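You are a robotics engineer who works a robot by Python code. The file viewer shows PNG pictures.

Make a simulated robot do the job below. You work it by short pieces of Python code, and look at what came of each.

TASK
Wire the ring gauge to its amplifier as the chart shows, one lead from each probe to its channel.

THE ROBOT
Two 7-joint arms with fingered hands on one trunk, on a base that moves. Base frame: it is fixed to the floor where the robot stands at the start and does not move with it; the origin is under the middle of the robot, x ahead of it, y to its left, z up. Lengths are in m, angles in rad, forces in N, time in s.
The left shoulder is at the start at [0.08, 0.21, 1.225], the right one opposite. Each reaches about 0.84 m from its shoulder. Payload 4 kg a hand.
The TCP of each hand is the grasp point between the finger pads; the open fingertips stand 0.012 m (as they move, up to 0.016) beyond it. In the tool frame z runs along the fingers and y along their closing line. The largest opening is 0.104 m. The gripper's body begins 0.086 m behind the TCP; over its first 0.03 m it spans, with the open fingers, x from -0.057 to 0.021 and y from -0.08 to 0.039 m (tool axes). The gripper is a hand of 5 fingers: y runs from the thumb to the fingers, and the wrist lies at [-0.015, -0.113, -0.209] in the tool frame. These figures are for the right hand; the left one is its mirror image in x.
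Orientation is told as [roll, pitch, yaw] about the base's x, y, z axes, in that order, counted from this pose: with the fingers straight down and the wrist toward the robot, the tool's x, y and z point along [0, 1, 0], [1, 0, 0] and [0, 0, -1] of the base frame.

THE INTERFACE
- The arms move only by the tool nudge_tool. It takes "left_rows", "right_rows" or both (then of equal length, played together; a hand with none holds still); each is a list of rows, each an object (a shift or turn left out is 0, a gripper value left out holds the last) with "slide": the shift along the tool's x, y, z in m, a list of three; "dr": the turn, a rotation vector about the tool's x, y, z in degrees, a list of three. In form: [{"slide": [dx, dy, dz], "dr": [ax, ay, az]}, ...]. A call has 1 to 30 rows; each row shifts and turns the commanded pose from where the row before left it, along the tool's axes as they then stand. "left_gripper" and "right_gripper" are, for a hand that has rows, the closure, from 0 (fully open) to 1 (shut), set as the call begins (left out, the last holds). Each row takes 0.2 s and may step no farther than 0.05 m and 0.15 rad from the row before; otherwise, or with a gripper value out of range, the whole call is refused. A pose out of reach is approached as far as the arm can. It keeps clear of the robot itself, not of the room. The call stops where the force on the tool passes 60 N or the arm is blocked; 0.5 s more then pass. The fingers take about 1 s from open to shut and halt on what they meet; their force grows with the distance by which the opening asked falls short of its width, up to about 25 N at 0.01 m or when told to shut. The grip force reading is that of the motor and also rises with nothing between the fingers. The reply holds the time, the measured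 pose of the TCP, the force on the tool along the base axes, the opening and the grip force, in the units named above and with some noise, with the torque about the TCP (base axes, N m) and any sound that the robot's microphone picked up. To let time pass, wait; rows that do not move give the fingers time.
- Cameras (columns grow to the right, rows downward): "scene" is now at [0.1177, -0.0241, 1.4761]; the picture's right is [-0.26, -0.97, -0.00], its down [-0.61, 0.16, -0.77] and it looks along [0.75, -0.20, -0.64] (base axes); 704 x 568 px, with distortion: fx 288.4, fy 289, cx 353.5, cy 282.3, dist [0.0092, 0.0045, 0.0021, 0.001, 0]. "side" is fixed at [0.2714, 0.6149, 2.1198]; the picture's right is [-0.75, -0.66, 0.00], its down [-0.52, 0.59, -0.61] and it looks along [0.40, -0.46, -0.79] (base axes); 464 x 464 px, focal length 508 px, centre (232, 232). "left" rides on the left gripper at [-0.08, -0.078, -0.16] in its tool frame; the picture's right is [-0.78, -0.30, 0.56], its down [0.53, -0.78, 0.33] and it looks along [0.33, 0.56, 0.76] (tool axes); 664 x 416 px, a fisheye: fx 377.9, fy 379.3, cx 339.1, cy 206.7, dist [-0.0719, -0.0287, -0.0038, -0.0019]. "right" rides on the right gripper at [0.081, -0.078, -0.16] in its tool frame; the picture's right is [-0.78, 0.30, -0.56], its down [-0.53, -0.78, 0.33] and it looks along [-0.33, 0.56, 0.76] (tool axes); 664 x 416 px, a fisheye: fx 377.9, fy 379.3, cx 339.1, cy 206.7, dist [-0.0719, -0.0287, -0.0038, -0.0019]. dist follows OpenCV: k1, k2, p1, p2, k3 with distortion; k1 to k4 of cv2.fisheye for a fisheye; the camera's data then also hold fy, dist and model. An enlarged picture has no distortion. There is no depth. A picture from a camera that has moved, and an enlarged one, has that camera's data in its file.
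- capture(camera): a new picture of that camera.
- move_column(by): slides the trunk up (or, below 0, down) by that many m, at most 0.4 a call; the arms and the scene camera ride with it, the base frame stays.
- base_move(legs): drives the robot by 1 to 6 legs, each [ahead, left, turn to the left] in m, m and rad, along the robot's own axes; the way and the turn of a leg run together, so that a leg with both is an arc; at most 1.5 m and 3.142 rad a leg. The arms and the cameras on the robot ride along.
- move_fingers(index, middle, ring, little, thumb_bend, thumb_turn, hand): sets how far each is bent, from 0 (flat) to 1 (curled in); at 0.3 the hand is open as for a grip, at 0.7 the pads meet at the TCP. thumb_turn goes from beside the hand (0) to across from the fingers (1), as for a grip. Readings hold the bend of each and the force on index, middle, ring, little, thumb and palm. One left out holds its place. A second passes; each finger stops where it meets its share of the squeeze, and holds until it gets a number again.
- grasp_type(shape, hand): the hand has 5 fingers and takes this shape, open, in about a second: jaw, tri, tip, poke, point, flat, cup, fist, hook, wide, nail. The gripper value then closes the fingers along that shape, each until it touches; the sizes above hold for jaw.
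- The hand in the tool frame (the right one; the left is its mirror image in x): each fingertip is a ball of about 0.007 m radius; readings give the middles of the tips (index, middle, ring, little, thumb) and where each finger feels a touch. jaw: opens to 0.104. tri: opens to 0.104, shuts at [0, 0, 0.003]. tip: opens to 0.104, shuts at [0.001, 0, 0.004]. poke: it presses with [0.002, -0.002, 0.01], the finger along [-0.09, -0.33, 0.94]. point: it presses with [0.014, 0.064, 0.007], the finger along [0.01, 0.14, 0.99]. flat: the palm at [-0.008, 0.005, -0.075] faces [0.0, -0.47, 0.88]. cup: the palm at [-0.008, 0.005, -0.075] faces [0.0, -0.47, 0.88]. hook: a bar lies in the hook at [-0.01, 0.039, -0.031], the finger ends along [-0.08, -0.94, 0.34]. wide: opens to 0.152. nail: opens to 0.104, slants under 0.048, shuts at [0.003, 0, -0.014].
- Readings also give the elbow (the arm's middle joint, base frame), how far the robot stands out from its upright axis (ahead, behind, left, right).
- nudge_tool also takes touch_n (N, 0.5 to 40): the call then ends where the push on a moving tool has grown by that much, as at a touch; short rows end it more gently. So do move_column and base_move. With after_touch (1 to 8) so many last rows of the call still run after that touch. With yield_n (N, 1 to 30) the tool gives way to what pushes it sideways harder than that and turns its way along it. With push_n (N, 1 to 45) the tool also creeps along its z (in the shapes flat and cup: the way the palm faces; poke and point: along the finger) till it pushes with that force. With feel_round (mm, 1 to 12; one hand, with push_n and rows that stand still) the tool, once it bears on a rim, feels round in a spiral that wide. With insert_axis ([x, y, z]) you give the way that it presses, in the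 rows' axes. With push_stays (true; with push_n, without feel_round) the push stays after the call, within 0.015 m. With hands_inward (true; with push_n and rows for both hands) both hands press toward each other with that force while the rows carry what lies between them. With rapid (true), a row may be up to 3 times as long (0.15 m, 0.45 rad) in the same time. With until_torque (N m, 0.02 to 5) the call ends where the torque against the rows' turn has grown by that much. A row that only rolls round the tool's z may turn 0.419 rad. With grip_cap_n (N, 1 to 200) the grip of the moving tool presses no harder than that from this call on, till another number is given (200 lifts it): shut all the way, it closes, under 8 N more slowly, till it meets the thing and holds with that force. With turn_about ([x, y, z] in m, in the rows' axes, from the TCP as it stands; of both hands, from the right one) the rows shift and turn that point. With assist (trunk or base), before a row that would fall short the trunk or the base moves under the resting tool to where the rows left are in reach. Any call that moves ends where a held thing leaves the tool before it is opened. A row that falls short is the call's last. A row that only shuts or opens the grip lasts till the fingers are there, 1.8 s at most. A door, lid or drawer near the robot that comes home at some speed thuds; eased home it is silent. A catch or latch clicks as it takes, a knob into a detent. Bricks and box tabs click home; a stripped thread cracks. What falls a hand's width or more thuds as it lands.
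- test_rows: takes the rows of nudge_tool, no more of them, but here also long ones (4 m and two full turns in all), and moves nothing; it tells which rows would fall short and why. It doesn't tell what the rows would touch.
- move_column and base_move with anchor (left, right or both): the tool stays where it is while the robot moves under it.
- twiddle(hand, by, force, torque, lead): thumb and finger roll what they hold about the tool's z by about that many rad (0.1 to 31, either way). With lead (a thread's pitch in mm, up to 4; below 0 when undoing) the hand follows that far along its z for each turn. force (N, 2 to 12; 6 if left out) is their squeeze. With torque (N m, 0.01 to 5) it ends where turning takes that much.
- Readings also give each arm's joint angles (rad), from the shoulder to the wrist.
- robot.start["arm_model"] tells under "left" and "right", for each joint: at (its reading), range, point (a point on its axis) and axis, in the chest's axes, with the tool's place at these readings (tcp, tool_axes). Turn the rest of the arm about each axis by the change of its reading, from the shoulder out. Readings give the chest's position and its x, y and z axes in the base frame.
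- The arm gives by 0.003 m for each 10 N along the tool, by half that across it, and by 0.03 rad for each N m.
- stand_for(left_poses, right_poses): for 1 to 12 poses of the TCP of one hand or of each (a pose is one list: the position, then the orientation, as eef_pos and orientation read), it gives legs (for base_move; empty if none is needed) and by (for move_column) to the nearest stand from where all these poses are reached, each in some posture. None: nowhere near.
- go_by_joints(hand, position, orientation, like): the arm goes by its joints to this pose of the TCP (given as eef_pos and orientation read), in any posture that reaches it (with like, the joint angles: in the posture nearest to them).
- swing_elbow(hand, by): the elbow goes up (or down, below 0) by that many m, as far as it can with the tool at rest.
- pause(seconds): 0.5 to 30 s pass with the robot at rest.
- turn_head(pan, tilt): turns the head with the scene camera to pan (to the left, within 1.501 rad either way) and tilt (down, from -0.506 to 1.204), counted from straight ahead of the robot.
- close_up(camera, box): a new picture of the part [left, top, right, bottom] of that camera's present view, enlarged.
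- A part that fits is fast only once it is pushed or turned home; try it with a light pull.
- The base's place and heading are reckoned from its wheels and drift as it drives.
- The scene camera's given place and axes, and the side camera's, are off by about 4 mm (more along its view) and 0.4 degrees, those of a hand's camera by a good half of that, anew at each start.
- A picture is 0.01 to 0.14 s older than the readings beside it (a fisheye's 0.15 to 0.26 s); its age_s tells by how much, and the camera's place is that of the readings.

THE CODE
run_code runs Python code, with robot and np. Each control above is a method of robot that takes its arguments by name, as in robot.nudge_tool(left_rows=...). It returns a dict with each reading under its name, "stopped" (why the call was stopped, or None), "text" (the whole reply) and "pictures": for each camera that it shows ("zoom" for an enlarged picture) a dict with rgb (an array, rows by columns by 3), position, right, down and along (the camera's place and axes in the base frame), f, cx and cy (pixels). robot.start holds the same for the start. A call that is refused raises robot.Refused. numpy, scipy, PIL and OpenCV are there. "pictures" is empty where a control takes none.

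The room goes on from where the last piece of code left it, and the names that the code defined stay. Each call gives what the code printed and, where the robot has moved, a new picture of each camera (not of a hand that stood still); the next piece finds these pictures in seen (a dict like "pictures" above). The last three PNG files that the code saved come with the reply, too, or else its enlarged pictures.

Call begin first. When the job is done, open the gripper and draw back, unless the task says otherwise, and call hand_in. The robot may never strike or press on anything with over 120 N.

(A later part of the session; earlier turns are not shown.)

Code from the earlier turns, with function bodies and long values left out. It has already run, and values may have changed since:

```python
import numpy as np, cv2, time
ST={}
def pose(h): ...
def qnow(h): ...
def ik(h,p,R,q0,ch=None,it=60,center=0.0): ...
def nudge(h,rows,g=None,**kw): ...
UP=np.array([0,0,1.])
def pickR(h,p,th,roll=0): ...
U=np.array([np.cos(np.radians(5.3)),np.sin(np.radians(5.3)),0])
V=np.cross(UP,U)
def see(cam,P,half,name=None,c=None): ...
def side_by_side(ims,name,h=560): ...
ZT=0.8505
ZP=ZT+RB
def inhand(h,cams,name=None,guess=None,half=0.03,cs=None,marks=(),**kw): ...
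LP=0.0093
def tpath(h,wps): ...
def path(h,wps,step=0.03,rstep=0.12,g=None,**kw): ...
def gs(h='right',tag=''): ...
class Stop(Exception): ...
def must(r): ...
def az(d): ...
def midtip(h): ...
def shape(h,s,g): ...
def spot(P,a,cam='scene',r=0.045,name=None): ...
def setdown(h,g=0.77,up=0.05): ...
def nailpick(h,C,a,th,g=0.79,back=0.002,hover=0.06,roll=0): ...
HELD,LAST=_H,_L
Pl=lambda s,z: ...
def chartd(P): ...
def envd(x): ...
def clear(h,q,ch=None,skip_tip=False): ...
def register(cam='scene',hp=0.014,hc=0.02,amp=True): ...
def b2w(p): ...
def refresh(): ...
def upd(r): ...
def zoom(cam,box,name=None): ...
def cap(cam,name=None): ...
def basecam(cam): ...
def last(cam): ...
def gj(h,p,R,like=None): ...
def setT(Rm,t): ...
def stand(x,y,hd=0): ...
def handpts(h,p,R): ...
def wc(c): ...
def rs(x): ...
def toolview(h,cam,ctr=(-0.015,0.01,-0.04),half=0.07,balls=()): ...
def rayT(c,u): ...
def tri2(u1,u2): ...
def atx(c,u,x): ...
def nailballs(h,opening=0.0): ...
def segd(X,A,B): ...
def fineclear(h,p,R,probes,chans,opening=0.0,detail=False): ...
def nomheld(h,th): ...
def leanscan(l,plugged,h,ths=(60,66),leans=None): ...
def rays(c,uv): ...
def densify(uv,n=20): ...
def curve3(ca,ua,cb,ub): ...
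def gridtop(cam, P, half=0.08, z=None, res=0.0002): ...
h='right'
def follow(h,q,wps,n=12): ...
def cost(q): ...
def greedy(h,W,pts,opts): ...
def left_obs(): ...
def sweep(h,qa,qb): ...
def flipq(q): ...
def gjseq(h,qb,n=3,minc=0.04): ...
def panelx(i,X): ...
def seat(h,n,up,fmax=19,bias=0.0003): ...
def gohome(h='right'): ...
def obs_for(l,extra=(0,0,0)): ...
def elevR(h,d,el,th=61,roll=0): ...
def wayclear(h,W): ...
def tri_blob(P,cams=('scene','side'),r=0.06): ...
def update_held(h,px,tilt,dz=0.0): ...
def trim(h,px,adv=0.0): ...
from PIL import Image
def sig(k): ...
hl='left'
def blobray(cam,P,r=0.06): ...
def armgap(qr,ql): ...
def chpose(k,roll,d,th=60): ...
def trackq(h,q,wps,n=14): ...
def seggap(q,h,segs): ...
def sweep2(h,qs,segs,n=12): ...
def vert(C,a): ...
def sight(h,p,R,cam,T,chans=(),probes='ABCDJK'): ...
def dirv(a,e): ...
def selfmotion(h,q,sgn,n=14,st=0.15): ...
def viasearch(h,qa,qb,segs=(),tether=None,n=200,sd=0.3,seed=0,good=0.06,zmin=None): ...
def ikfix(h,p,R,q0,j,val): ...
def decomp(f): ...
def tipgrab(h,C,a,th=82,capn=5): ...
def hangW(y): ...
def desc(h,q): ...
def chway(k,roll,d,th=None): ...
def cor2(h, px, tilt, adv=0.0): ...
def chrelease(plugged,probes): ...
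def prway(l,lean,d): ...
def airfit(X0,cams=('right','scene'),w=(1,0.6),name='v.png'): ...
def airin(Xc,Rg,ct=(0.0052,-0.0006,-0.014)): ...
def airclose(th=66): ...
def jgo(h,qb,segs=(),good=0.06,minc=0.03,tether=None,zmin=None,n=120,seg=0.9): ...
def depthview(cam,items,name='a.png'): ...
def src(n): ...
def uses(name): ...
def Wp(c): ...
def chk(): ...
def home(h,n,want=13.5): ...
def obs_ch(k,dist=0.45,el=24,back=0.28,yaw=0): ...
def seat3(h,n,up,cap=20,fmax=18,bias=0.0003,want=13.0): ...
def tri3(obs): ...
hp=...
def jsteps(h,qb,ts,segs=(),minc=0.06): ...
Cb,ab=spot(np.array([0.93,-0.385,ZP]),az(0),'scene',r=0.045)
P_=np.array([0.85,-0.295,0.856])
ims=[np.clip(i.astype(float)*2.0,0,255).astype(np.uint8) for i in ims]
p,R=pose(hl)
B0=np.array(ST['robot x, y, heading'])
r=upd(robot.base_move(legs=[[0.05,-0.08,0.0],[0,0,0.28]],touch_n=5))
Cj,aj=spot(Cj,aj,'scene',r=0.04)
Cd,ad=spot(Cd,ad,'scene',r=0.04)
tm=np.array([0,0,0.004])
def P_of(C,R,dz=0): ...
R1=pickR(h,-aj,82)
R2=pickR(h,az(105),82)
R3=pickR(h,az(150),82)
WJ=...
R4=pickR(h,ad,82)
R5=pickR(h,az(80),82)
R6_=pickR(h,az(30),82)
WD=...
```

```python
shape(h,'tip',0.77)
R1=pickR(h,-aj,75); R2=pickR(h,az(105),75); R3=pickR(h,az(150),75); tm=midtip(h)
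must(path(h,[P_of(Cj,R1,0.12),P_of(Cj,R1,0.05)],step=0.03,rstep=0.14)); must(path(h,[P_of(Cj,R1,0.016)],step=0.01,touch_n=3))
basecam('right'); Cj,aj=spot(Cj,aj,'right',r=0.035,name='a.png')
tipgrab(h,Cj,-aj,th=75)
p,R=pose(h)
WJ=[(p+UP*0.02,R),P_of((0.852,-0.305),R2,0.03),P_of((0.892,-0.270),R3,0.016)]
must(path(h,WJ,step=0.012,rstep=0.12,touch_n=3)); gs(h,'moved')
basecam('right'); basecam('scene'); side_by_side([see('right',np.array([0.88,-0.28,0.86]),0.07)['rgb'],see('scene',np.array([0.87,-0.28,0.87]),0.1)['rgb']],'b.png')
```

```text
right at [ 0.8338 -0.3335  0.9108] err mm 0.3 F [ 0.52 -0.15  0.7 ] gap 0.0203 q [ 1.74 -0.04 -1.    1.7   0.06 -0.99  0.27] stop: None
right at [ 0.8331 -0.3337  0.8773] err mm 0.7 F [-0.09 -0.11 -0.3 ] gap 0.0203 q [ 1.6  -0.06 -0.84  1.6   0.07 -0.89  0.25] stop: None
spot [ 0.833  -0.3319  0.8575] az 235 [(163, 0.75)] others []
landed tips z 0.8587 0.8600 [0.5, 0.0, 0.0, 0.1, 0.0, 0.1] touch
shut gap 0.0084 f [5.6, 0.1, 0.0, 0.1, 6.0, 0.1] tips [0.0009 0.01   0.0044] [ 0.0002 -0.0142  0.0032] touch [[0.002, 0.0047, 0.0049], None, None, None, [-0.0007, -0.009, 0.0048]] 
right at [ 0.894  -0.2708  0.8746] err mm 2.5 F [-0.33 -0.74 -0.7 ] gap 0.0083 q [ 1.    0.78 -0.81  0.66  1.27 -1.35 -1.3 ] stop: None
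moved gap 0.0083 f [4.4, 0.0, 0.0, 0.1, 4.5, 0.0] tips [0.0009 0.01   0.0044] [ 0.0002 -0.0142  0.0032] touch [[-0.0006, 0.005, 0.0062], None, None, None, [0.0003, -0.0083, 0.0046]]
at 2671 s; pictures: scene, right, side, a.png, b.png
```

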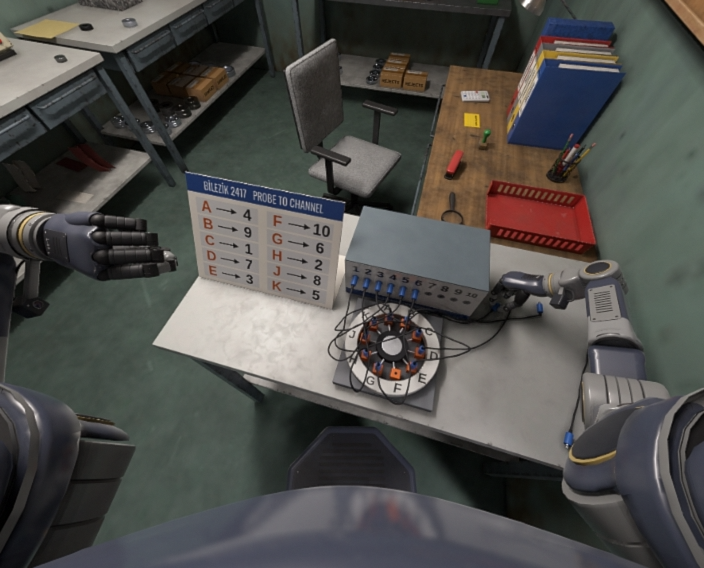

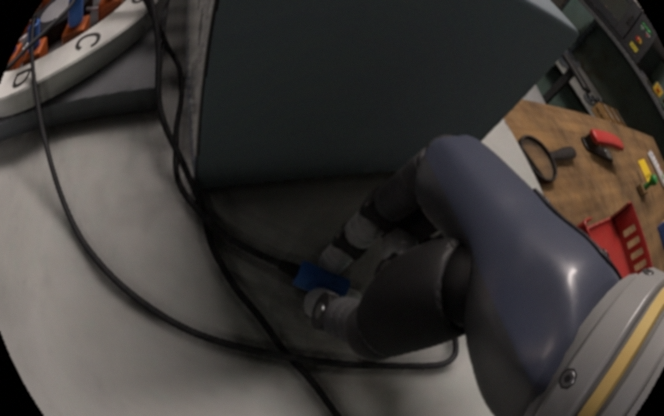

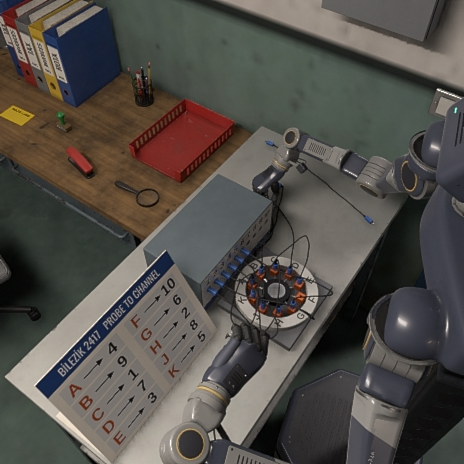

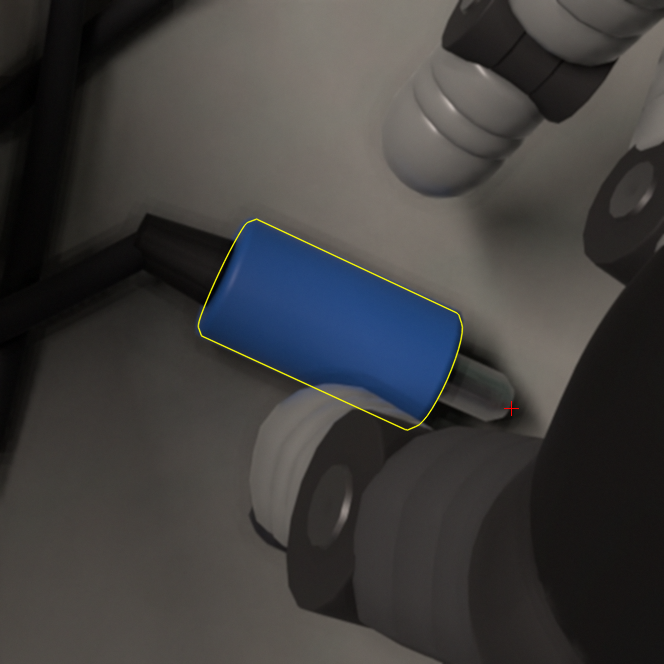

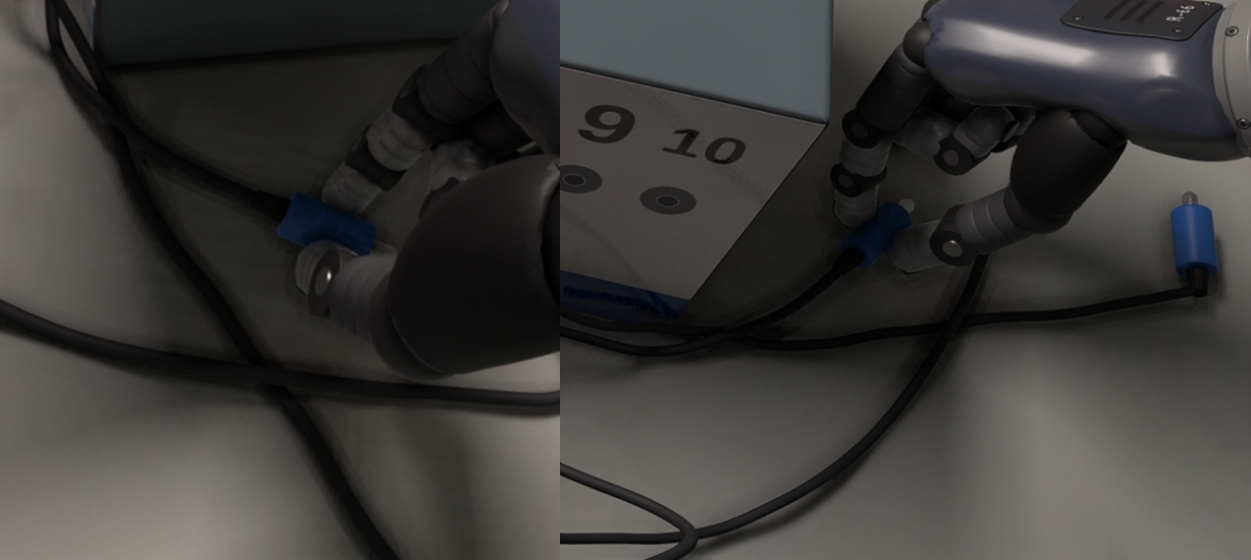

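```python
Cs=setdown(h); Cj=np.array([Cs[0],Cs[1],ZP]); aj=az(330); print(Cj)
R4=pickR(h,ad,80); tm=midtip(h)
must(path(h,[P_of(Cd,R4,0.055)],step=0.02)); must(path(h,[P_of(Cd,R4,0.016)],step=0.01,touch_n=3))
basecam('right'); Cd,ad=spot(Cd,ad,'right',r=0.03,name='a.png'); print(qnow(h))
```

```text
[ 0.8924 -0.271   0.8575]
right at [ 0.9595 -0.29    0.9159] err mm 0.6 F [-0.4  -0.04  0.  ] gap 0.0232 q [ 0.99  0.82 -0.74  0.75  1.16 -1.18 -0.98] stop: None
right at [ 0.9592 -0.2902  0.8767] err mm 0.2 F [-0.23  0.28 -0.4 ] gap 0.0232 q [ 0.94  0.81 -0.71  0.61  1.19 -1.1  -1.09] stop: None
spot [ 0.9561 -0.2926  0.8575] az 131 [(162, 0.34)] others []
[ 0.937  0.812 -0.71   0.609  1.189 -1.1   -1.091]
at 2678 s; pictures: scene, right, side, a.png
```

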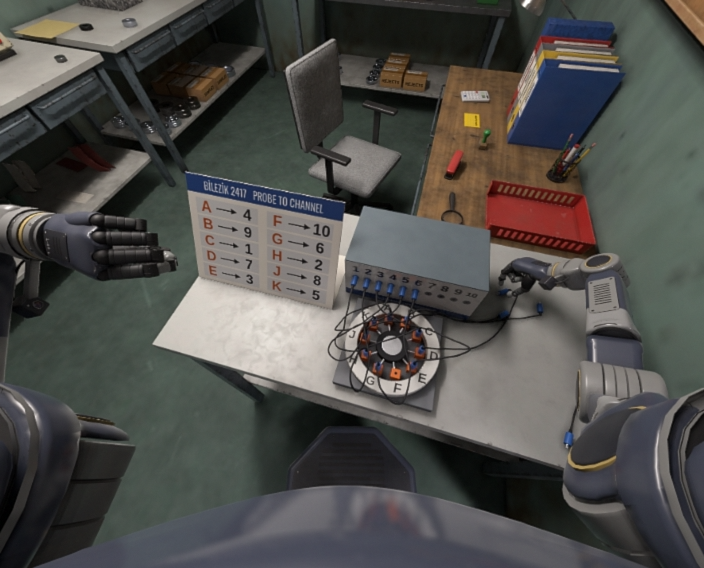

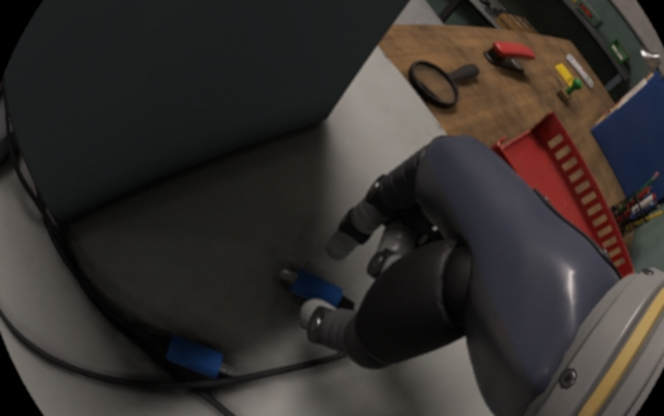

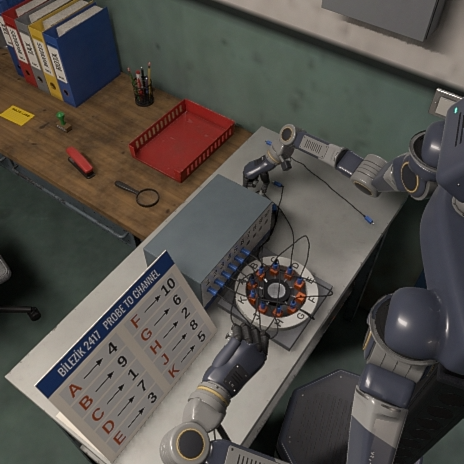

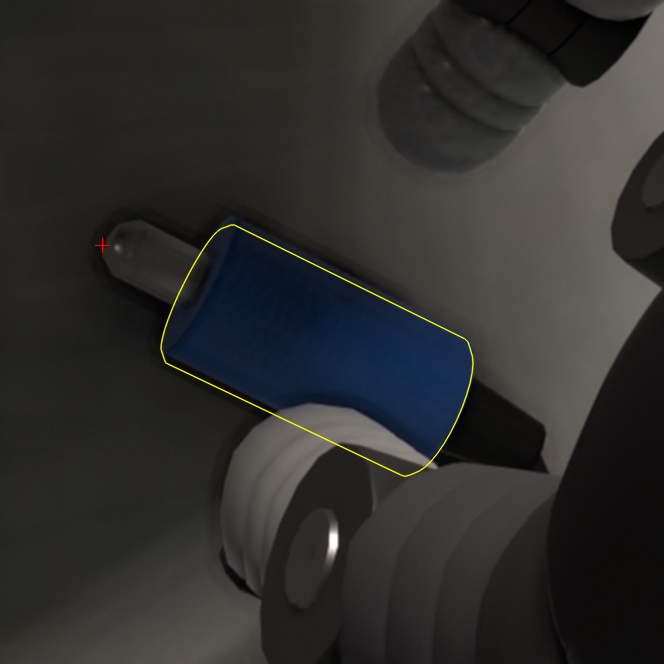

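```python
Cd=Cd+np.array([0.0008,0.0008,0])
tipgrab(h,Cd,ad,th=80)
p,R=pose(h); R5=pickR(h,az(80),80); R6_=pickR(h,az(35),80)
WD=[(p+UP*0.04-V*0.01,R),P_of((0.90,-0.37),R5,0.06),P_of((0.81,-0.42),R6_,0.03),P_of((0.805,-0.422),R6_,0.014)]
must(path(h,WD,step=0.015,rstep=0.12,touch_n=3)); gs(h,'moved')
Cs=setdown(h); Cd=np.array([Cs[0],Cs[1],ZP]); ad=az(35)
p,R=pose(h); must(path(h,[(np.array([0.87,-0.36,1.0]),pickR(h,az(110),78))],step=0.03,rstep=0.14))
basecam('scene'); Image.fromarray(see('scene',np.array([0.82,-0.30,0.87]),0.18)['rgb']).save('b.png')
```

```text
landed tips z 0.8588 0.8589 [0.0, 0.0, 0.1, 0.0, 0.1, 0.0] touch
shut gap 0.0084 f [4.7, 0.0, 0.0, 0.0, 7.9, 0.0] tips [0.0008 0.0099 0.0033] [ 0.0003 -0.0145  0.0031] touch [[0.0006, 0.0055, 0.0056], None, None, None, [-0.0016, -0.0107, 0.0069]] 
right at [ 0.8042 -0.4233  0.874 ] err mm 1.3 F [ 0.06 -0.6   0.4 ] gap 0.0087 q [ 1.37 -0.01 -0.55  1.58 -0.21 -0.93  0.62] stop: None
moved gap 0.0087 f [4.4, 0.0, 0.1, 0.0, 4.5, 0.0] tips [0.0015 0.0109 0.0037] [ 0.0012 -0.0137  0.0038] touch [[0.0017, 0.0061, 0.0051], None, None, None, [0.0004, -0.0079, 0.004]] 
right at [ 0.8711 -0.3618  1.0012] err mm 2.4 F [ 0.85  0.58 -0.2 ] gap 0.027 q [ 1.32  0.55 -0.55  1.42  0.85 -1.49 -0.59] stop: None
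at 2700 s; pictures: scene, right, side, b.png
```

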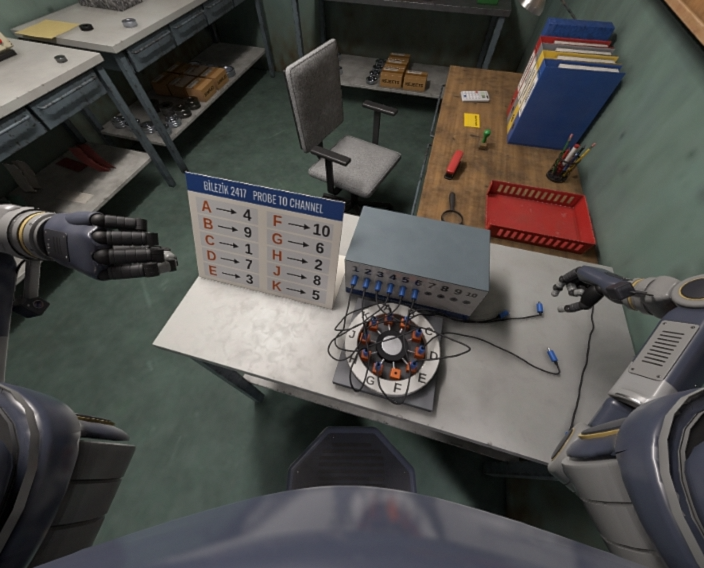

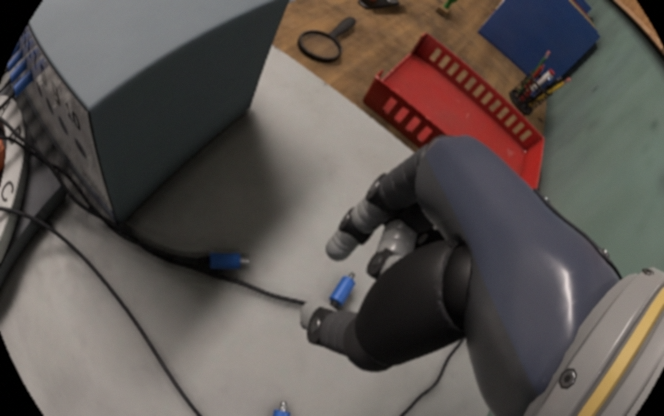

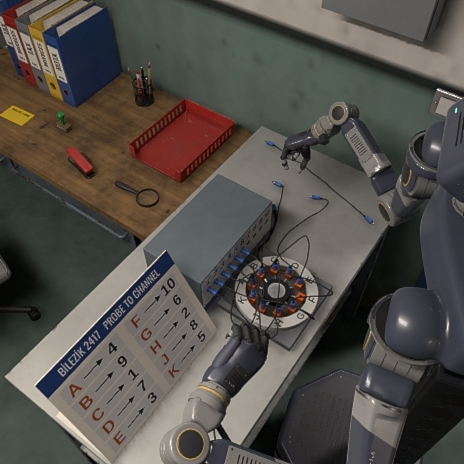

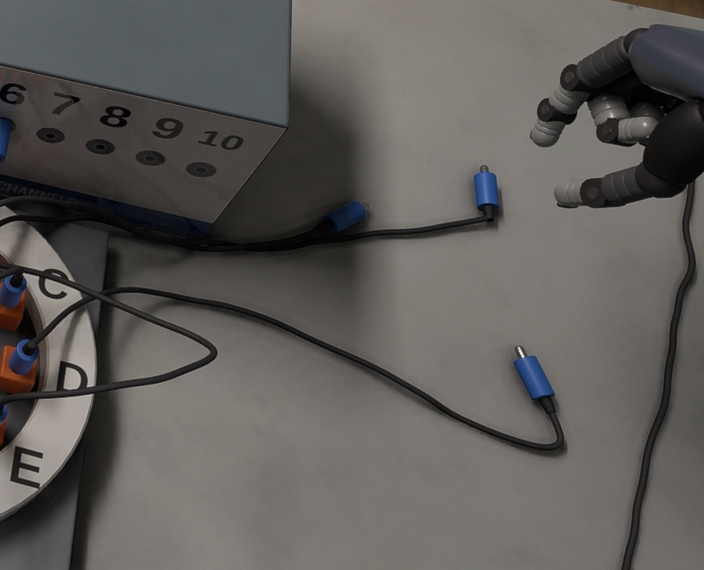

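```python
basecam('right'); Cj,aj=spot(np.array([0.89,-0.288,ZP]),az(325),'right',r=0.04)
c_=see('right',Cj,0.05); im=np.clip(c_['rgb'].astype(float)*2.0,0,255).astype(np.uint8)
g=gridtop('right',Cj,0.06,z=ZT+0.003); print(type(g))
gi=g if isinstance(g,np.ndarray) else g[0]
side_by_side([im,np.clip(gi.astype(float)*1.8,0,255).astype(np.uint8)],'a.png',h=640)
```

```text
spot [ 0.8809 -0.2966  0.8575] az 317 [(204, 0.94)] others []
<class 'numpy.ndarray'>
at 2700 s; pictures: a.png
```

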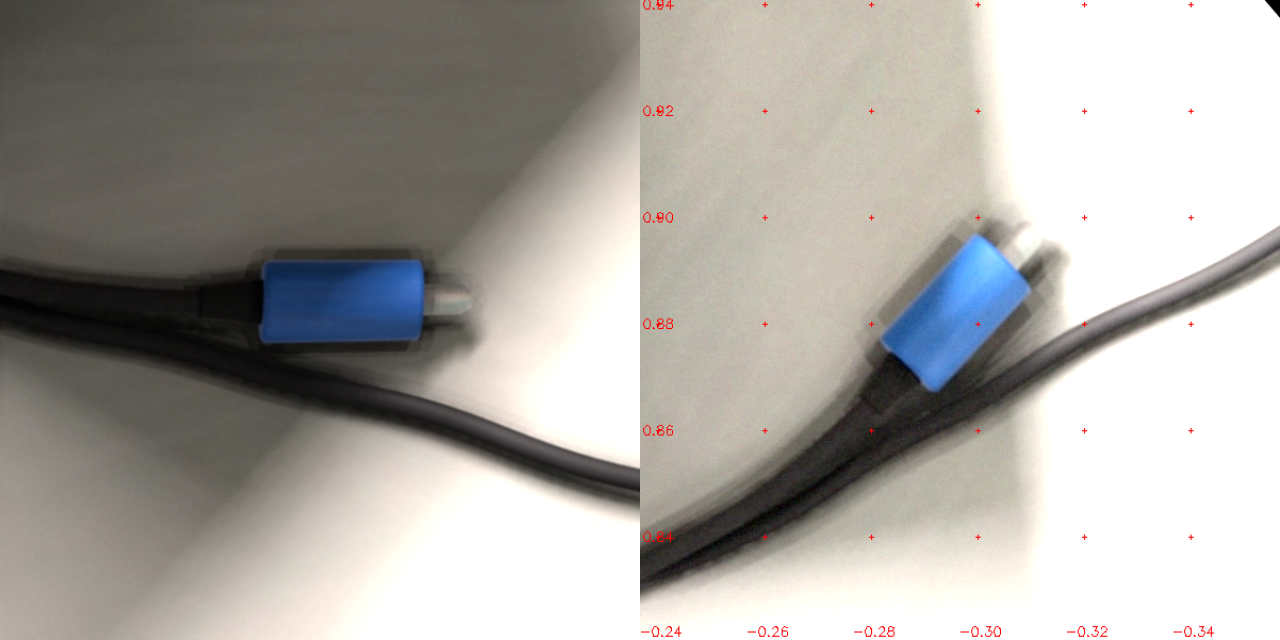

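```python
basecam('scene'); Cb,ab=spot(Cb,ab,'scene',r=0.04)
Rb=pickR(h,ab,80); tm=midtip(h)
WB=[P_of(Cb,pickR(h,az(55),80),0.1),P_of(Cb,Rb,0.05)]
print(tpath(h,WB+[P_of(Cb,Rb)]))
must(path(h,WB,step=0.03,rstep=0.14)); must(path(h,[P_of(Cb,Rb,0.016)],step=0.01,touch_n=3))
basecam('right'); Cb,ab=spot(Cb,ab,'right',r=0.03,name='a.png')
tipgrab(h,Cb,ab,th=80)
p,R=pose(h)
must(path(h,[(p+UP*0.012,R),P_of((0.885,-0.408),pickR(h,az(20),80),0.013)],step=0.012,rstep=0.12,touch_n=3)); gs(h,'moved')
Cs=setdown(h); Cb=np.array([Cs[0],Cs[1],ZP]); ab=az(20)
must(path(h,[(np.array([0.87,-0.36,0.99]),pickR(h,az(110),78))],step=0.03,rstep=0.14))
basecam('right'); Cj,aj=spot(Cj,aj,'right',r=0.04)
gi=gridtop('right',Cj,0.07,z=ZT+0.003); Image.fromarray(np.clip(gi.astype(float)*1.5,0,255).astype(np.uint8)).save('b.png')
```

```text
spot [ 0.9383 -0.3927  0.8575] az 7 [(236, 0.77)] others []
every row is in reach
right at [ 0.9371 -0.3931  0.9103] err mm 1.2 F [-0.07 -0.31 -0.4 ] gap 0.027 q [ 0.76  0.54 -0.48  1.1  -0.41 -1.39  1.6 ] stop: None
right at [ 0.9392 -0.3939  0.877 ] err mm 1.4 F [-0.71  0.03 -0.7 ] gap 0.027 q [ 0.74  0.53 -0.48  0.99 -0.42 -1.29  1.64] stop: None
spot [ 0.9387 -0.392   0.8575] az 5 [(191, 0.6)] others []
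landed tips z 0.8581 0.8596 [0.0, 0.0, 0.1, 0.0, 2.2, 0.0] touch
shut gap 0.0066 f [6.1, 0.0, 0.1, 0.0, 7.3, 0.1] tips [0.0009 0.0118 0.004 ] [ 0.0003 -0.0126  0.0031] touch [[0.0001, 0.0067, 0.0046], None, None, None, [-0.0006, -0.0083, 0.0062]] 
right at [ 0.8838 -0.4105  0.873 ] err mm 2.0 F [-0.36 -0.44  0.  ] gap 0.0066 q [ 0.95  0.28 -0.46  1.3  -0.41 -1.13  1.26] stop: None
moved gap 0.0066 f [5.5, 0.1, 0.1, 0.0, 5.2, 0.0] tips [0.0009 0.0118 0.004 ] [ 0.0003 -0.0126  0.0031] touch [[0.0, 0.0066, 0.0046], None, None, None, [-0.0004, -0.0071, 0.0048]] 
right at [ 0.8721 -0.3591  0.9904] err mm 2.3 F [-0.43 -0.75 -0.1 ] gap 0.0263 q [ 1.24  0.52 -0.45  1.4   0.79 -1.49 -0.63] stop: None
spot [ 0.8839 -0.3128  0.8575] az 313 [(194, 0.87)] others []
at 2720 s; pictures: scene, right, side, a.png, b.png
```

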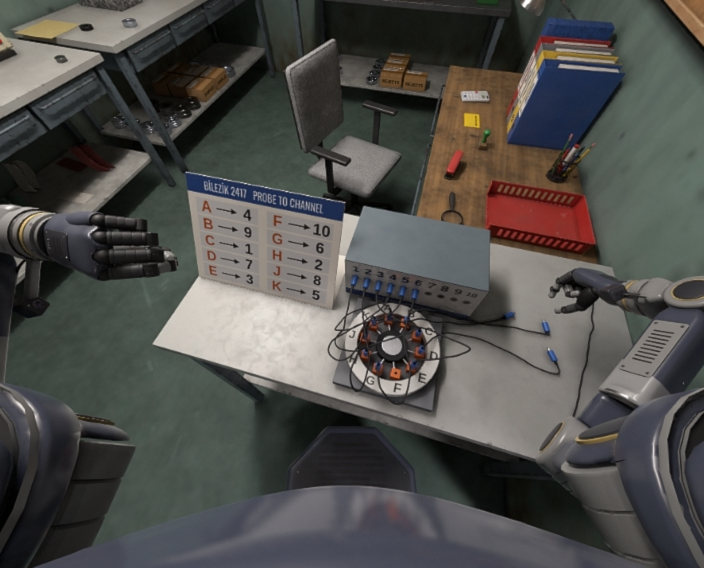

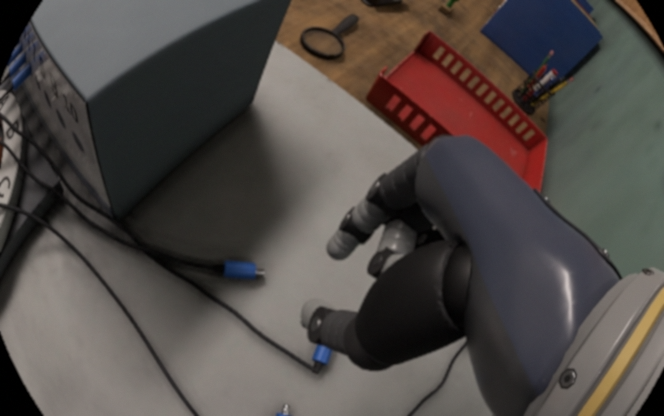

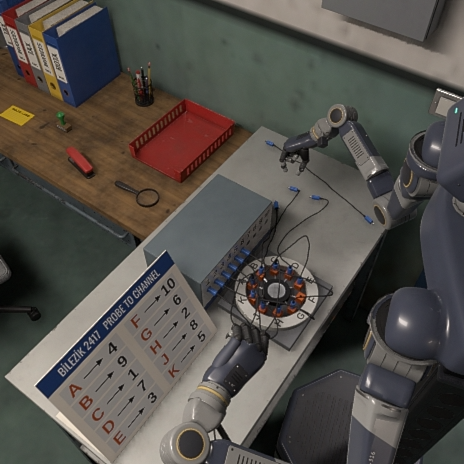

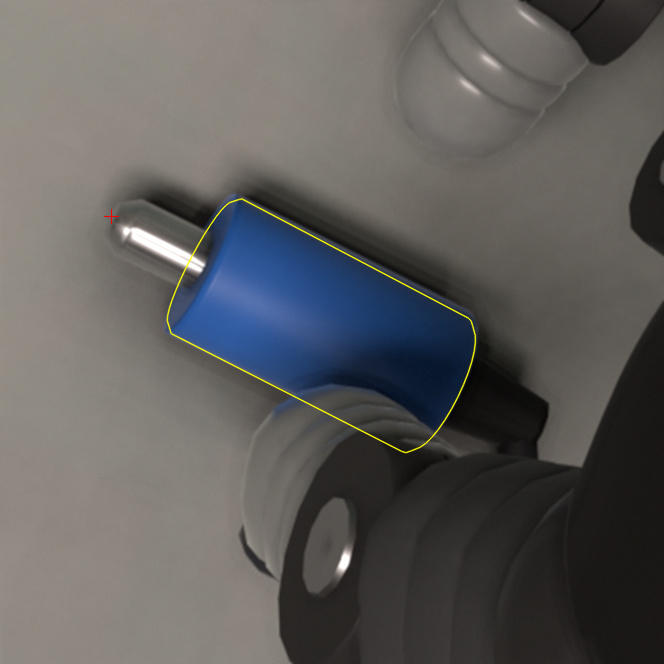

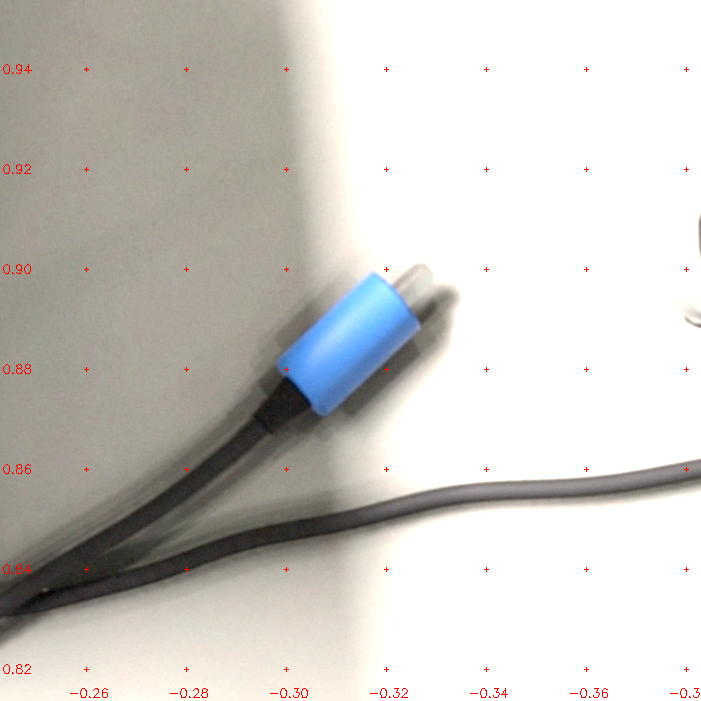

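```python
R1=pickR(h,-aj,80); tm=midtip(h); R3=pickR(h,az(198),82)
WJ=[P_of(Cj,R1,0.05),P_of(Cj,R1),P_of(Cj,R1,0.012),P_of((0.893,-0.308),R3,0.012)]
print(tpath(h,WJ),trackq(h,qnow(h),WJ),[clear(h,q,skip_tip=True) for q in (trackq(h,qnow(h),WJ)[0] or [])])
must(path(h,WJ[:1],step=0.03,rstep=0.14)); must(path(h,[P_of(Cj,R1,0.016)],step=0.01,touch_n=3))
basecam('right'); Cj,aj=spot(Cj,aj,'right',r=0.03,name='a.png')
```

```text
right hand would fall short: row 4 (row 4: joint 4 at its end (1 is at the shoulder); short by 0.004 m and 0.175 rad; the last pose is in reach with the trunk moved by -0.05 m; with assist the robot looks for a place from which the rows are in reach) (None, 0.002352278172851403) []
right at [ 0.8833 -0.3138  0.9112] err mm 1.5 F [-0.17 -0.32 -0.2 ] gap 0.0263 q [ 1.13  0.57 -0.55  1.07  0.93 -1.39 -1.05] stop: None
right at [ 0.8848 -0.3124  0.875 ] err mm 1.7 F [-0.69 -0.17  0.3 ] gap 0.0263 q [ 1.1   0.56 -0.54  0.96  0.94 -1.31 -1.13] stop: None
spot [ 0.8835 -0.3118  0.8575] az 312 [(187, 0.7)] others []
at 2723 s; pictures: scene, right, side, a.png
```

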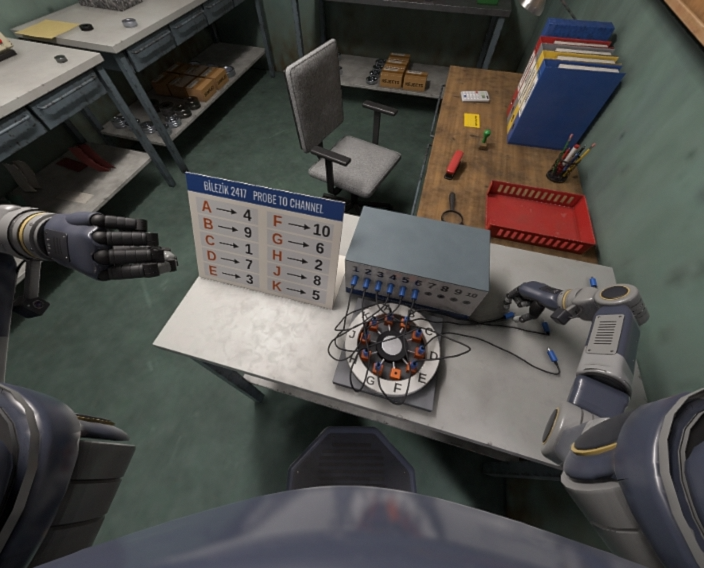

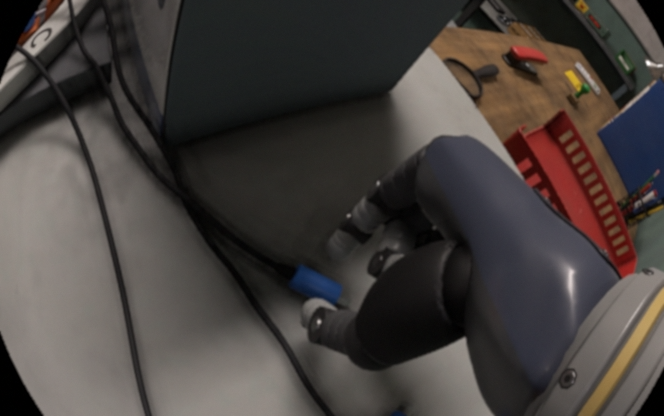

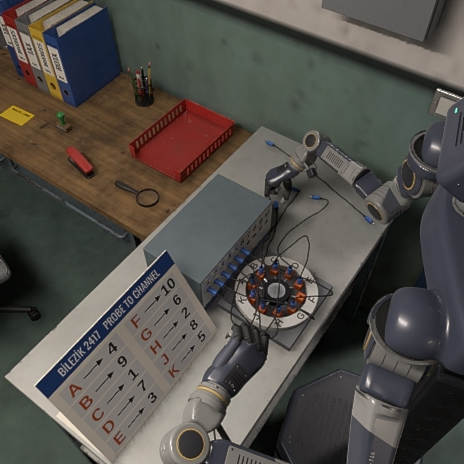

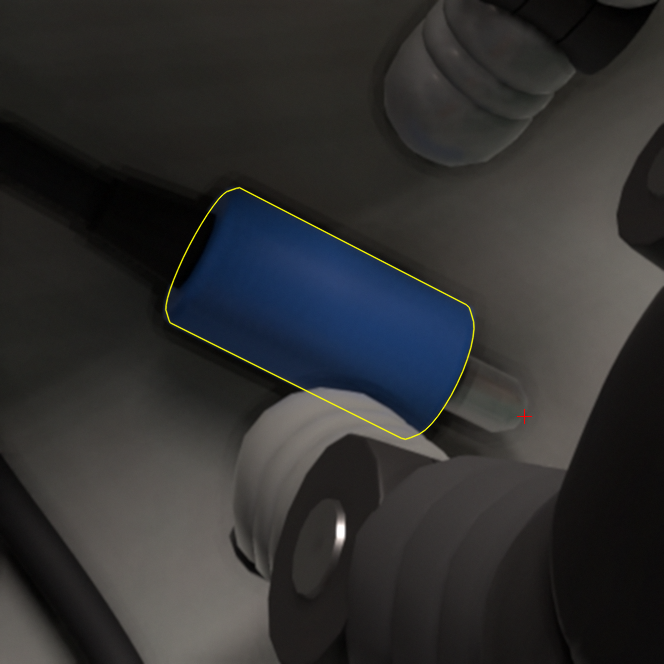

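```python
R1=pickR(h,-aj,93); R3=pickR(h,az(197),93)
WJ=[P_of(Cj,R1,0.016),P_of(Cj,R1),P_of(Cj,R1,0.012),P_of((0.892,-0.308),R3,0.012),P_of((0.892,-0.308),R3,0.0),P_of((0.892,-0.308),R3,0.05)]
t_=tpath(h,WJ); tq=trackq(h,qnow(h),WJ); print(t_,tq,[clear(h,q,skip_tip=True) for q in (tq[0] or [])])
if 'every' not in t_: raise Stop('reach')
must(path(h,WJ[:1],step=0.01)); tipgrab(h,Cj,-aj,th=93)
p,R=pose(h); must(path(h,[(p+UP*0.012,R),WJ[3]],step=0.012,rstep=0.12,touch_n=3)); gs(h,'moved')
Cs=setdown(h); Cj=np.array([Cs[0],Cs[1],ZP]); aj=az(17)
must(path(h,[(np.array([0.86,-0.36,0.98]),pickR(h,az(140),80)),(np.array([0.84,-0.34,1.13]),pickR(h,az(90),75))],step=0.03,rstep=0.14))
basecam('scene'); Image.fromarray(see('scene',np.array([0.82,-0.30,0.87]),0.18)['rgb']).save('b.png')
```

```text
every row is in reach ([array([ 1.04,  0.39, -0.39,  1.19,  0.71, -1.21, -1.18]), array([ 0.94,  0.37, -0.25,  1.14,  0.68, -1.19, -1.25]), array([ 0.9 ,  0.37, -0.19,  1.17,  0.65, -1.23, -1.23]), array([ 0.83,  0.94, -0.61,  0.34,  1.07, -1.57, -2.25]), array([ 0.82,  0.97, -0.83,  0.24,  1.29, -1.51, -2.29]), array([ 0.98,  1.  , -1.09,  0.54,  1.49, -1.56, -2.1 ])], 0.21) [(0.066, 'amp', 0), (0.051, 'table', 2), (0.061, 'table', 2), (0.058, 'amp', 0), (0.047, 'table', 2), (0.055, 'amp', 0)]
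right at [ 0.8856 -0.3116  0.8773] err mm 2.2 F [-0.64  0.34  0.8 ] gap 0.0263 q [ 1.16  0.4  -0.57  1.21  0.77 -1.18 -1.13] stop: None
landed tips z 0.8572 0.8579 [1.2, 0.1, 0.1, 0.0, 0.6, 0.1] touch
shut gap 0.0134 f [4.7, 0.1, 0.0, 0.1, 5.0, 0.1] tips [0.001  0.0129 0.0028] [ 0.0014 -0.0133  0.0034] touch [[0.0005, 0.0067, 0.0056], None, None, None, [0.0013, -0.0082, 0.0051]] 
right at [ 0.8917 -0.3097  0.8723] err mm 1.9 F [-0.75  0.53  0.  ] gap 0.0132 q [ 0.85  0.92 -0.64  0.39  1.09 -1.58 -2.22] stop: None
moved gap 0.0132 f [3.7, 0.0, 0.1, 0.0, 3.3, 0.0] tips [0.001  0.0129 0.0028] [ 0.0014 -0.0133  0.0034] touch [[0.0014, 0.0069, 0.0053], None, None, None, [0.0007, -0.0068, 0.005]] 
right at [ 0.8403 -0.3407  1.1316] err mm 1.8 F [-0.19 -0.12 -0.8 ] gap 0.0268 q [ 1.21  0.58 -0.35  1.86  0.7  -1.79 -0.03] stop: None
at 2738 s; pictures: scene, right, side, b.png
```

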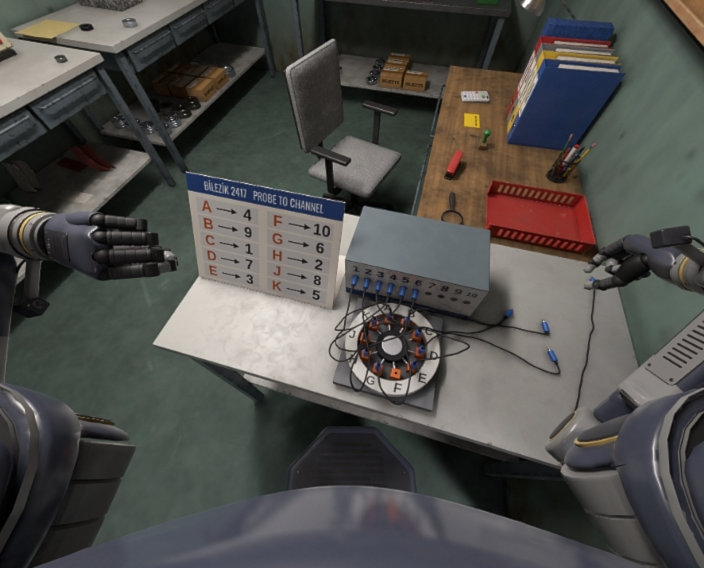

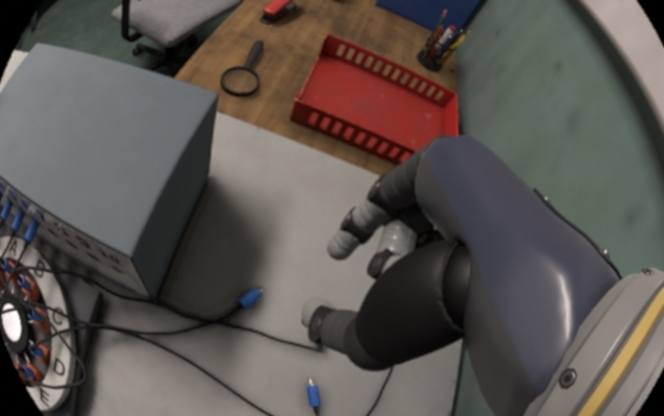

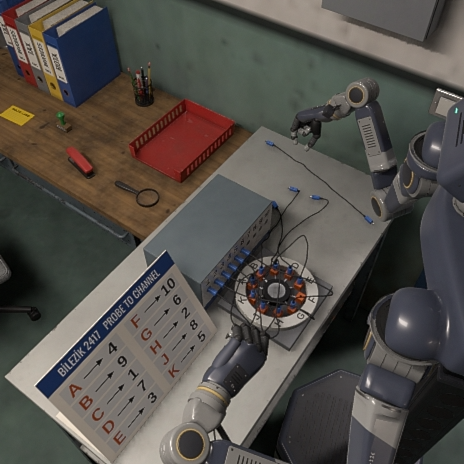

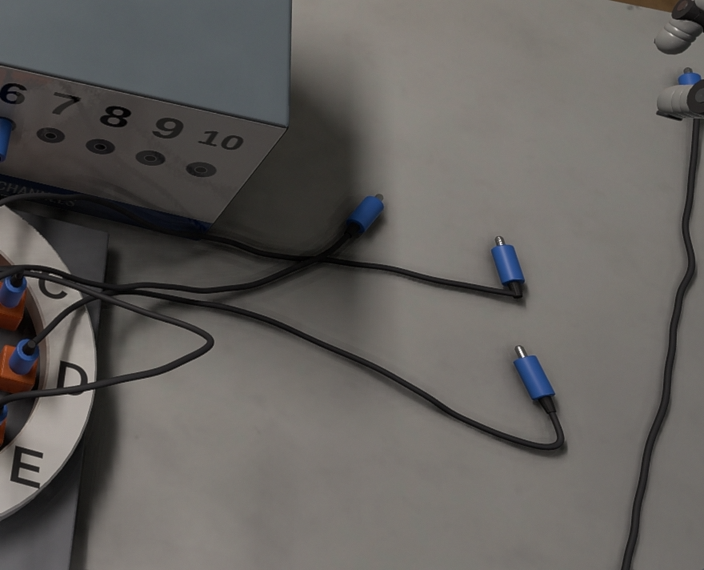

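```python
Cd,ad=spot(Cd,ad,'scene',r=0.04); Cj,aj=spot(np.array([0.885,-0.30,ZP]),az(335),'scene',r=0.04); Cb,ab=spot(Cb,ab,'scene',r=0.035)
HELD[h]=nomheld(h,70)
Rp=pickR(h,ad,64); pp=Cd-Rp@np.array([0.003,0,-0.014])
for k in (7,8,9):
    pk,Rk=chway(k,28,0.012)
    W_=[(pp+UP*0.1,Rp),(pp,Rp),(pp+UP*0.1,Rp),(pk+UP*0.1-U*0.02,Rk),(pk,Rk),chway(k,28,-LP)]
    print(k,tpath(h,W_)[:160],trackq(h,qnow(h),W_),fineclear(h,*chway(k,28,-LP),'ABCDEGHJK',list(range(1,k)),0.0,True)[:3])
    po,Ro=obs_ch(k,0.47,25,0.33,0); print('  obs',np.round(po,3),tpath(hl,[(po,Ro)])[:160])
```

```text
spot [ 0.8045 -0.4271  0.8575] az 29 [(162, 0.78)] others []
spot [ 0.8878 -0.3126  0.8575] az 335 [(209, 0.53)] others []
spot [ 0.8829 -0.4087  0.8575] az 18 [(235, 0.72)] others []
7 every row is in reach ([array([ 0.91, -0.05,  0.04,  1.78,  0.04, -0.96,  0.63]), array([ 0.76, -0.07,  0.17,  1.46,  0.05, -0.62,  0.63]), array([ 0.69, -0.05,  0.25,  1.78,  0.04, -0.96,  0.64]), array([-0.75,  0.26,  0.59,  1.99, -0.46, -1.98,  1.96]), array([-1.06,  0.15,  0.95,  1.74, -0.39, -1.62,  2.06]), array([-1.04,  0.27,  1.03,  1.68, -0.47, -1.57,  1.96])], 0.03) [(0.0064, 'amp', 0), (0.0074, 6, 4), (0.0304, 'C', 3)]
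  obs [0.7   0.127 1.159] every row is in reach
8 every row is in reach ([array([ 0.91, -0.05,  0.04,  1.78,  0.04, -0.96,  0.63]), array([ 0.76, -0.07,  0.17,  1.46,  0.05, -0.62,  0.63]), array([ 0.69, -0.05,  0.25,  1.78,  0.04, -0.96,  0.64]), array([-0.56,  0.2 ,  0.48,  2.04, -0.38, -1.98,  1.91]), array([-0.79,  0.07,  0.72,  1.79, -0.3 , -1.62,  2.03]), array([-0.82,  0.16,  0.84,  1.72, -0.36, -1.59,  1.95])], 0.03) [(0.0065, 'amp', 0), (0.0077, 7, 4), (0.0313, 6, 4)]
  obs [0.703 0.095 1.159] every row is in reach
9 every row is in reach ([array([ 0.91, -0.05,  0.04,  1.78,  0.04, -0.96,  0.63]), array([ 0.76, -0.07,  0.17,  1.46,  0.05, -0.62,  0.63]), array([ 0.69, -0.05,  0.25,  1.78,  0.04, -0.96,  0.64]), array([-0.09,  0.14,  0.1 ,  2.08, -0.28, -1.98,  1.87]), array([-0.2 ,  0.02,  0.22,  1.82, -0.24, -1.6 ,  1.97]), array([-0.25,  0.09,  0.3 ,  1.75, -0.26, -1.6 ,  1.93])], 0.03) [(0.0067, 'amp', 0), (0.0077, 8, 4), (0.0317, 7, 4)]
  obs [0.706 0.063 1.159] every row is in reach
at 2738 s; pictures: scene, side, 3810_zoom.png, 3812_zoom.png, 3814_zoom.png
```

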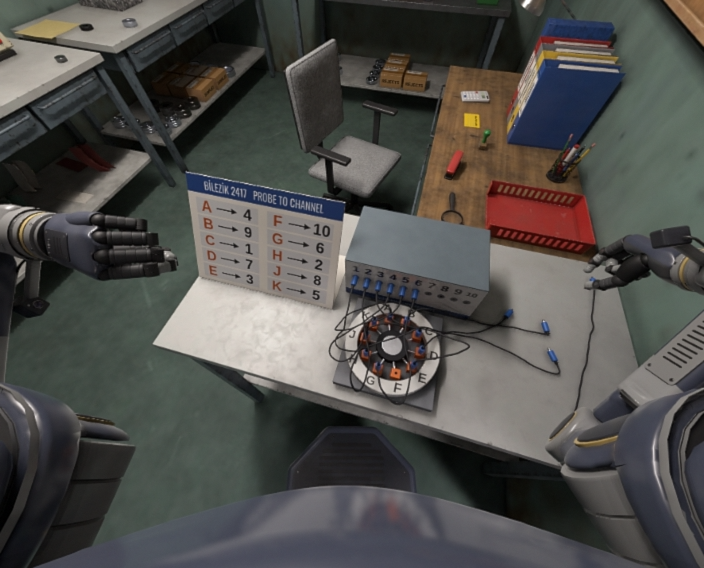

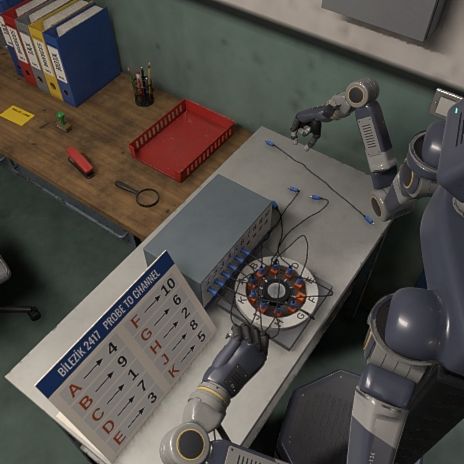

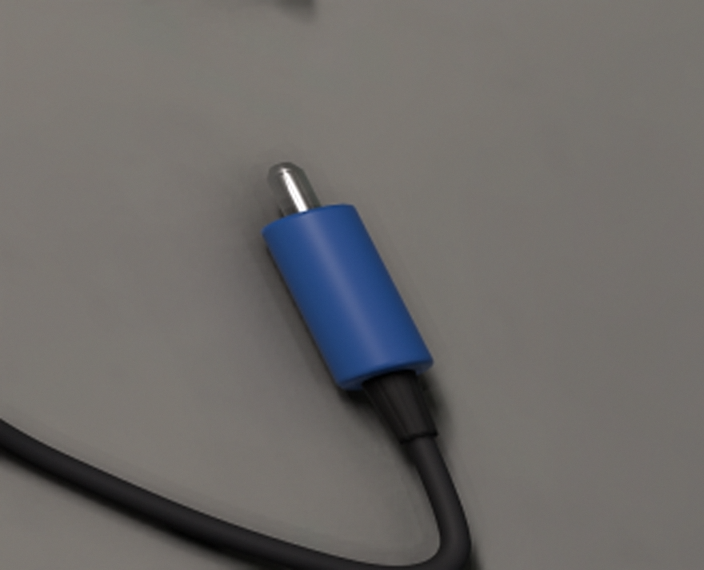

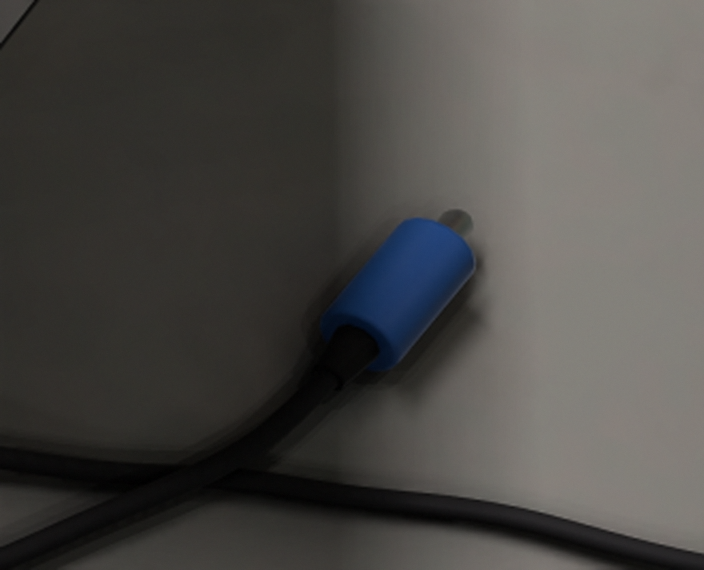

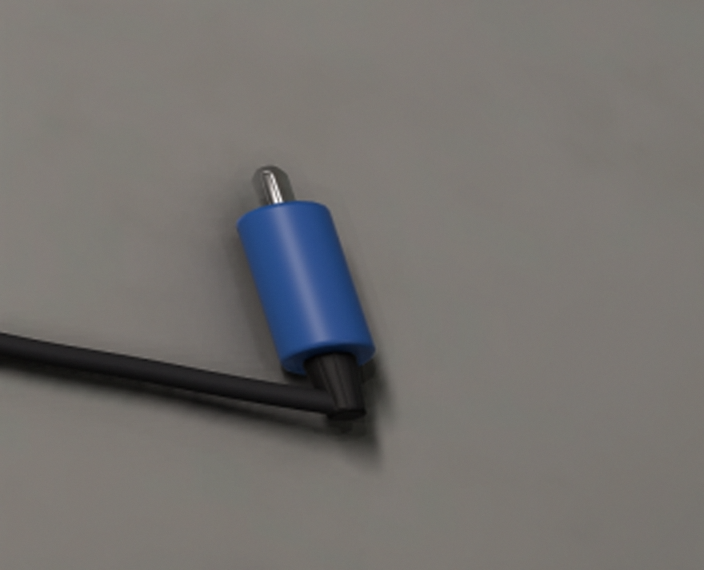

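```python
ph=pp+UP*0.14
q0,e=ik(h,ph,Rp,qnow(h)); q1=ikfix(h,ph,Rp,np.array([1.5,0.9,-1.4,1.8,0.6,-1.1,1.2]),1,0.9); print(q0,q1)
q1=q1[0] if isinstance(q1,tuple) else q1
print(clear(h,q1),sweep2(h,[qnow(h),q1],hp))
must(gj(h,ph,Rp,q1))
nailpick(h,Cd,ad,62,back=0.003)
nudge(h,[{}]*3,g=1.0,grip_cap_n=14); gs(h)
basecam('right'); inhand(h,['right'],'v.png'); print(ST['right_elbow'])
```

```text
[ 1.2906 -0.0113 -0.3434  1.8789  0.0345 -1.1009  0.6281] (array([ 2.1601,  0.9   , -1.946 ,  1.8789,  0.192 , -0.9864,  1.6841]), np.float64(4.5110032135554347e-07))
(0.121, 'table', 0) [((0.098, 'cab', 9), np.float64(0.496), 0.155)]
right gj [ 0.8074 -0.4258  0.9837] q [ 1.53 -0.02 -0.57  1.89  0.03 -1.1   0.62] elbow [ 0.428 -0.222  1.056] stop None
right at [ 0.8072 -0.4265  0.8578] err mm 0.9 F [ 0.11 -0.09 -0.5 ] gap 0.022 q [ 1.52 -0.11 -0.48  1.52  0.16 -0.64  0.44] stop: None
refine [ 0.8045 -0.4257  0.8574] az 28 [(161, 0.67)] shift mm 1.4
landed tips z 0.8568 0.8580 [0.0, 0.1, 0.0, 0.0, 0.5, 0.0] touch
shut gap 0.0099 f [6.8, 0.0, 0.0, 0.1, 4.9, 0.1] tips [ 0.0028  0.0109 -0.0141] [ 0.0015 -0.0131 -0.0158] touch [[0.0012, 0.0099, -0.0121], None, None, None, [0.0018, -0.0083, -0.0144]] 
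lift gap 0.0091 f [4.5, 0.1, 0.0, 0.0, 4.5, 0.0] tips [ 0.0039  0.0115 -0.0144] [ 0.0025 -0.0142 -0.015 ] touch [[0.0026, 0.006, -0.0127], None, None, None, [0.0016, -0.0075, -0.014]] 
 gap 0.0082 f [5.4, 0.0, 0.0, 0.0, 5.2, 0.0] tips [ 0.0038  0.0096 -0.0137] [ 0.0028 -0.0137 -0.0156] touch [[0.0042, 0.0052, -0.013], None, None, None, [0.0026, -0.0081, -0.0139]] 
in hand [ 0.0069 -0.0017 -0.0119] [ 0.8983 -0.0596  0.4353] theta 64.1 [(93, 0.95)] offs mm [array([0., 0., 0.])]
[ 0.416 -0.195  1.059]
at 2752 s; pictures: scene, right, side, v.png
```

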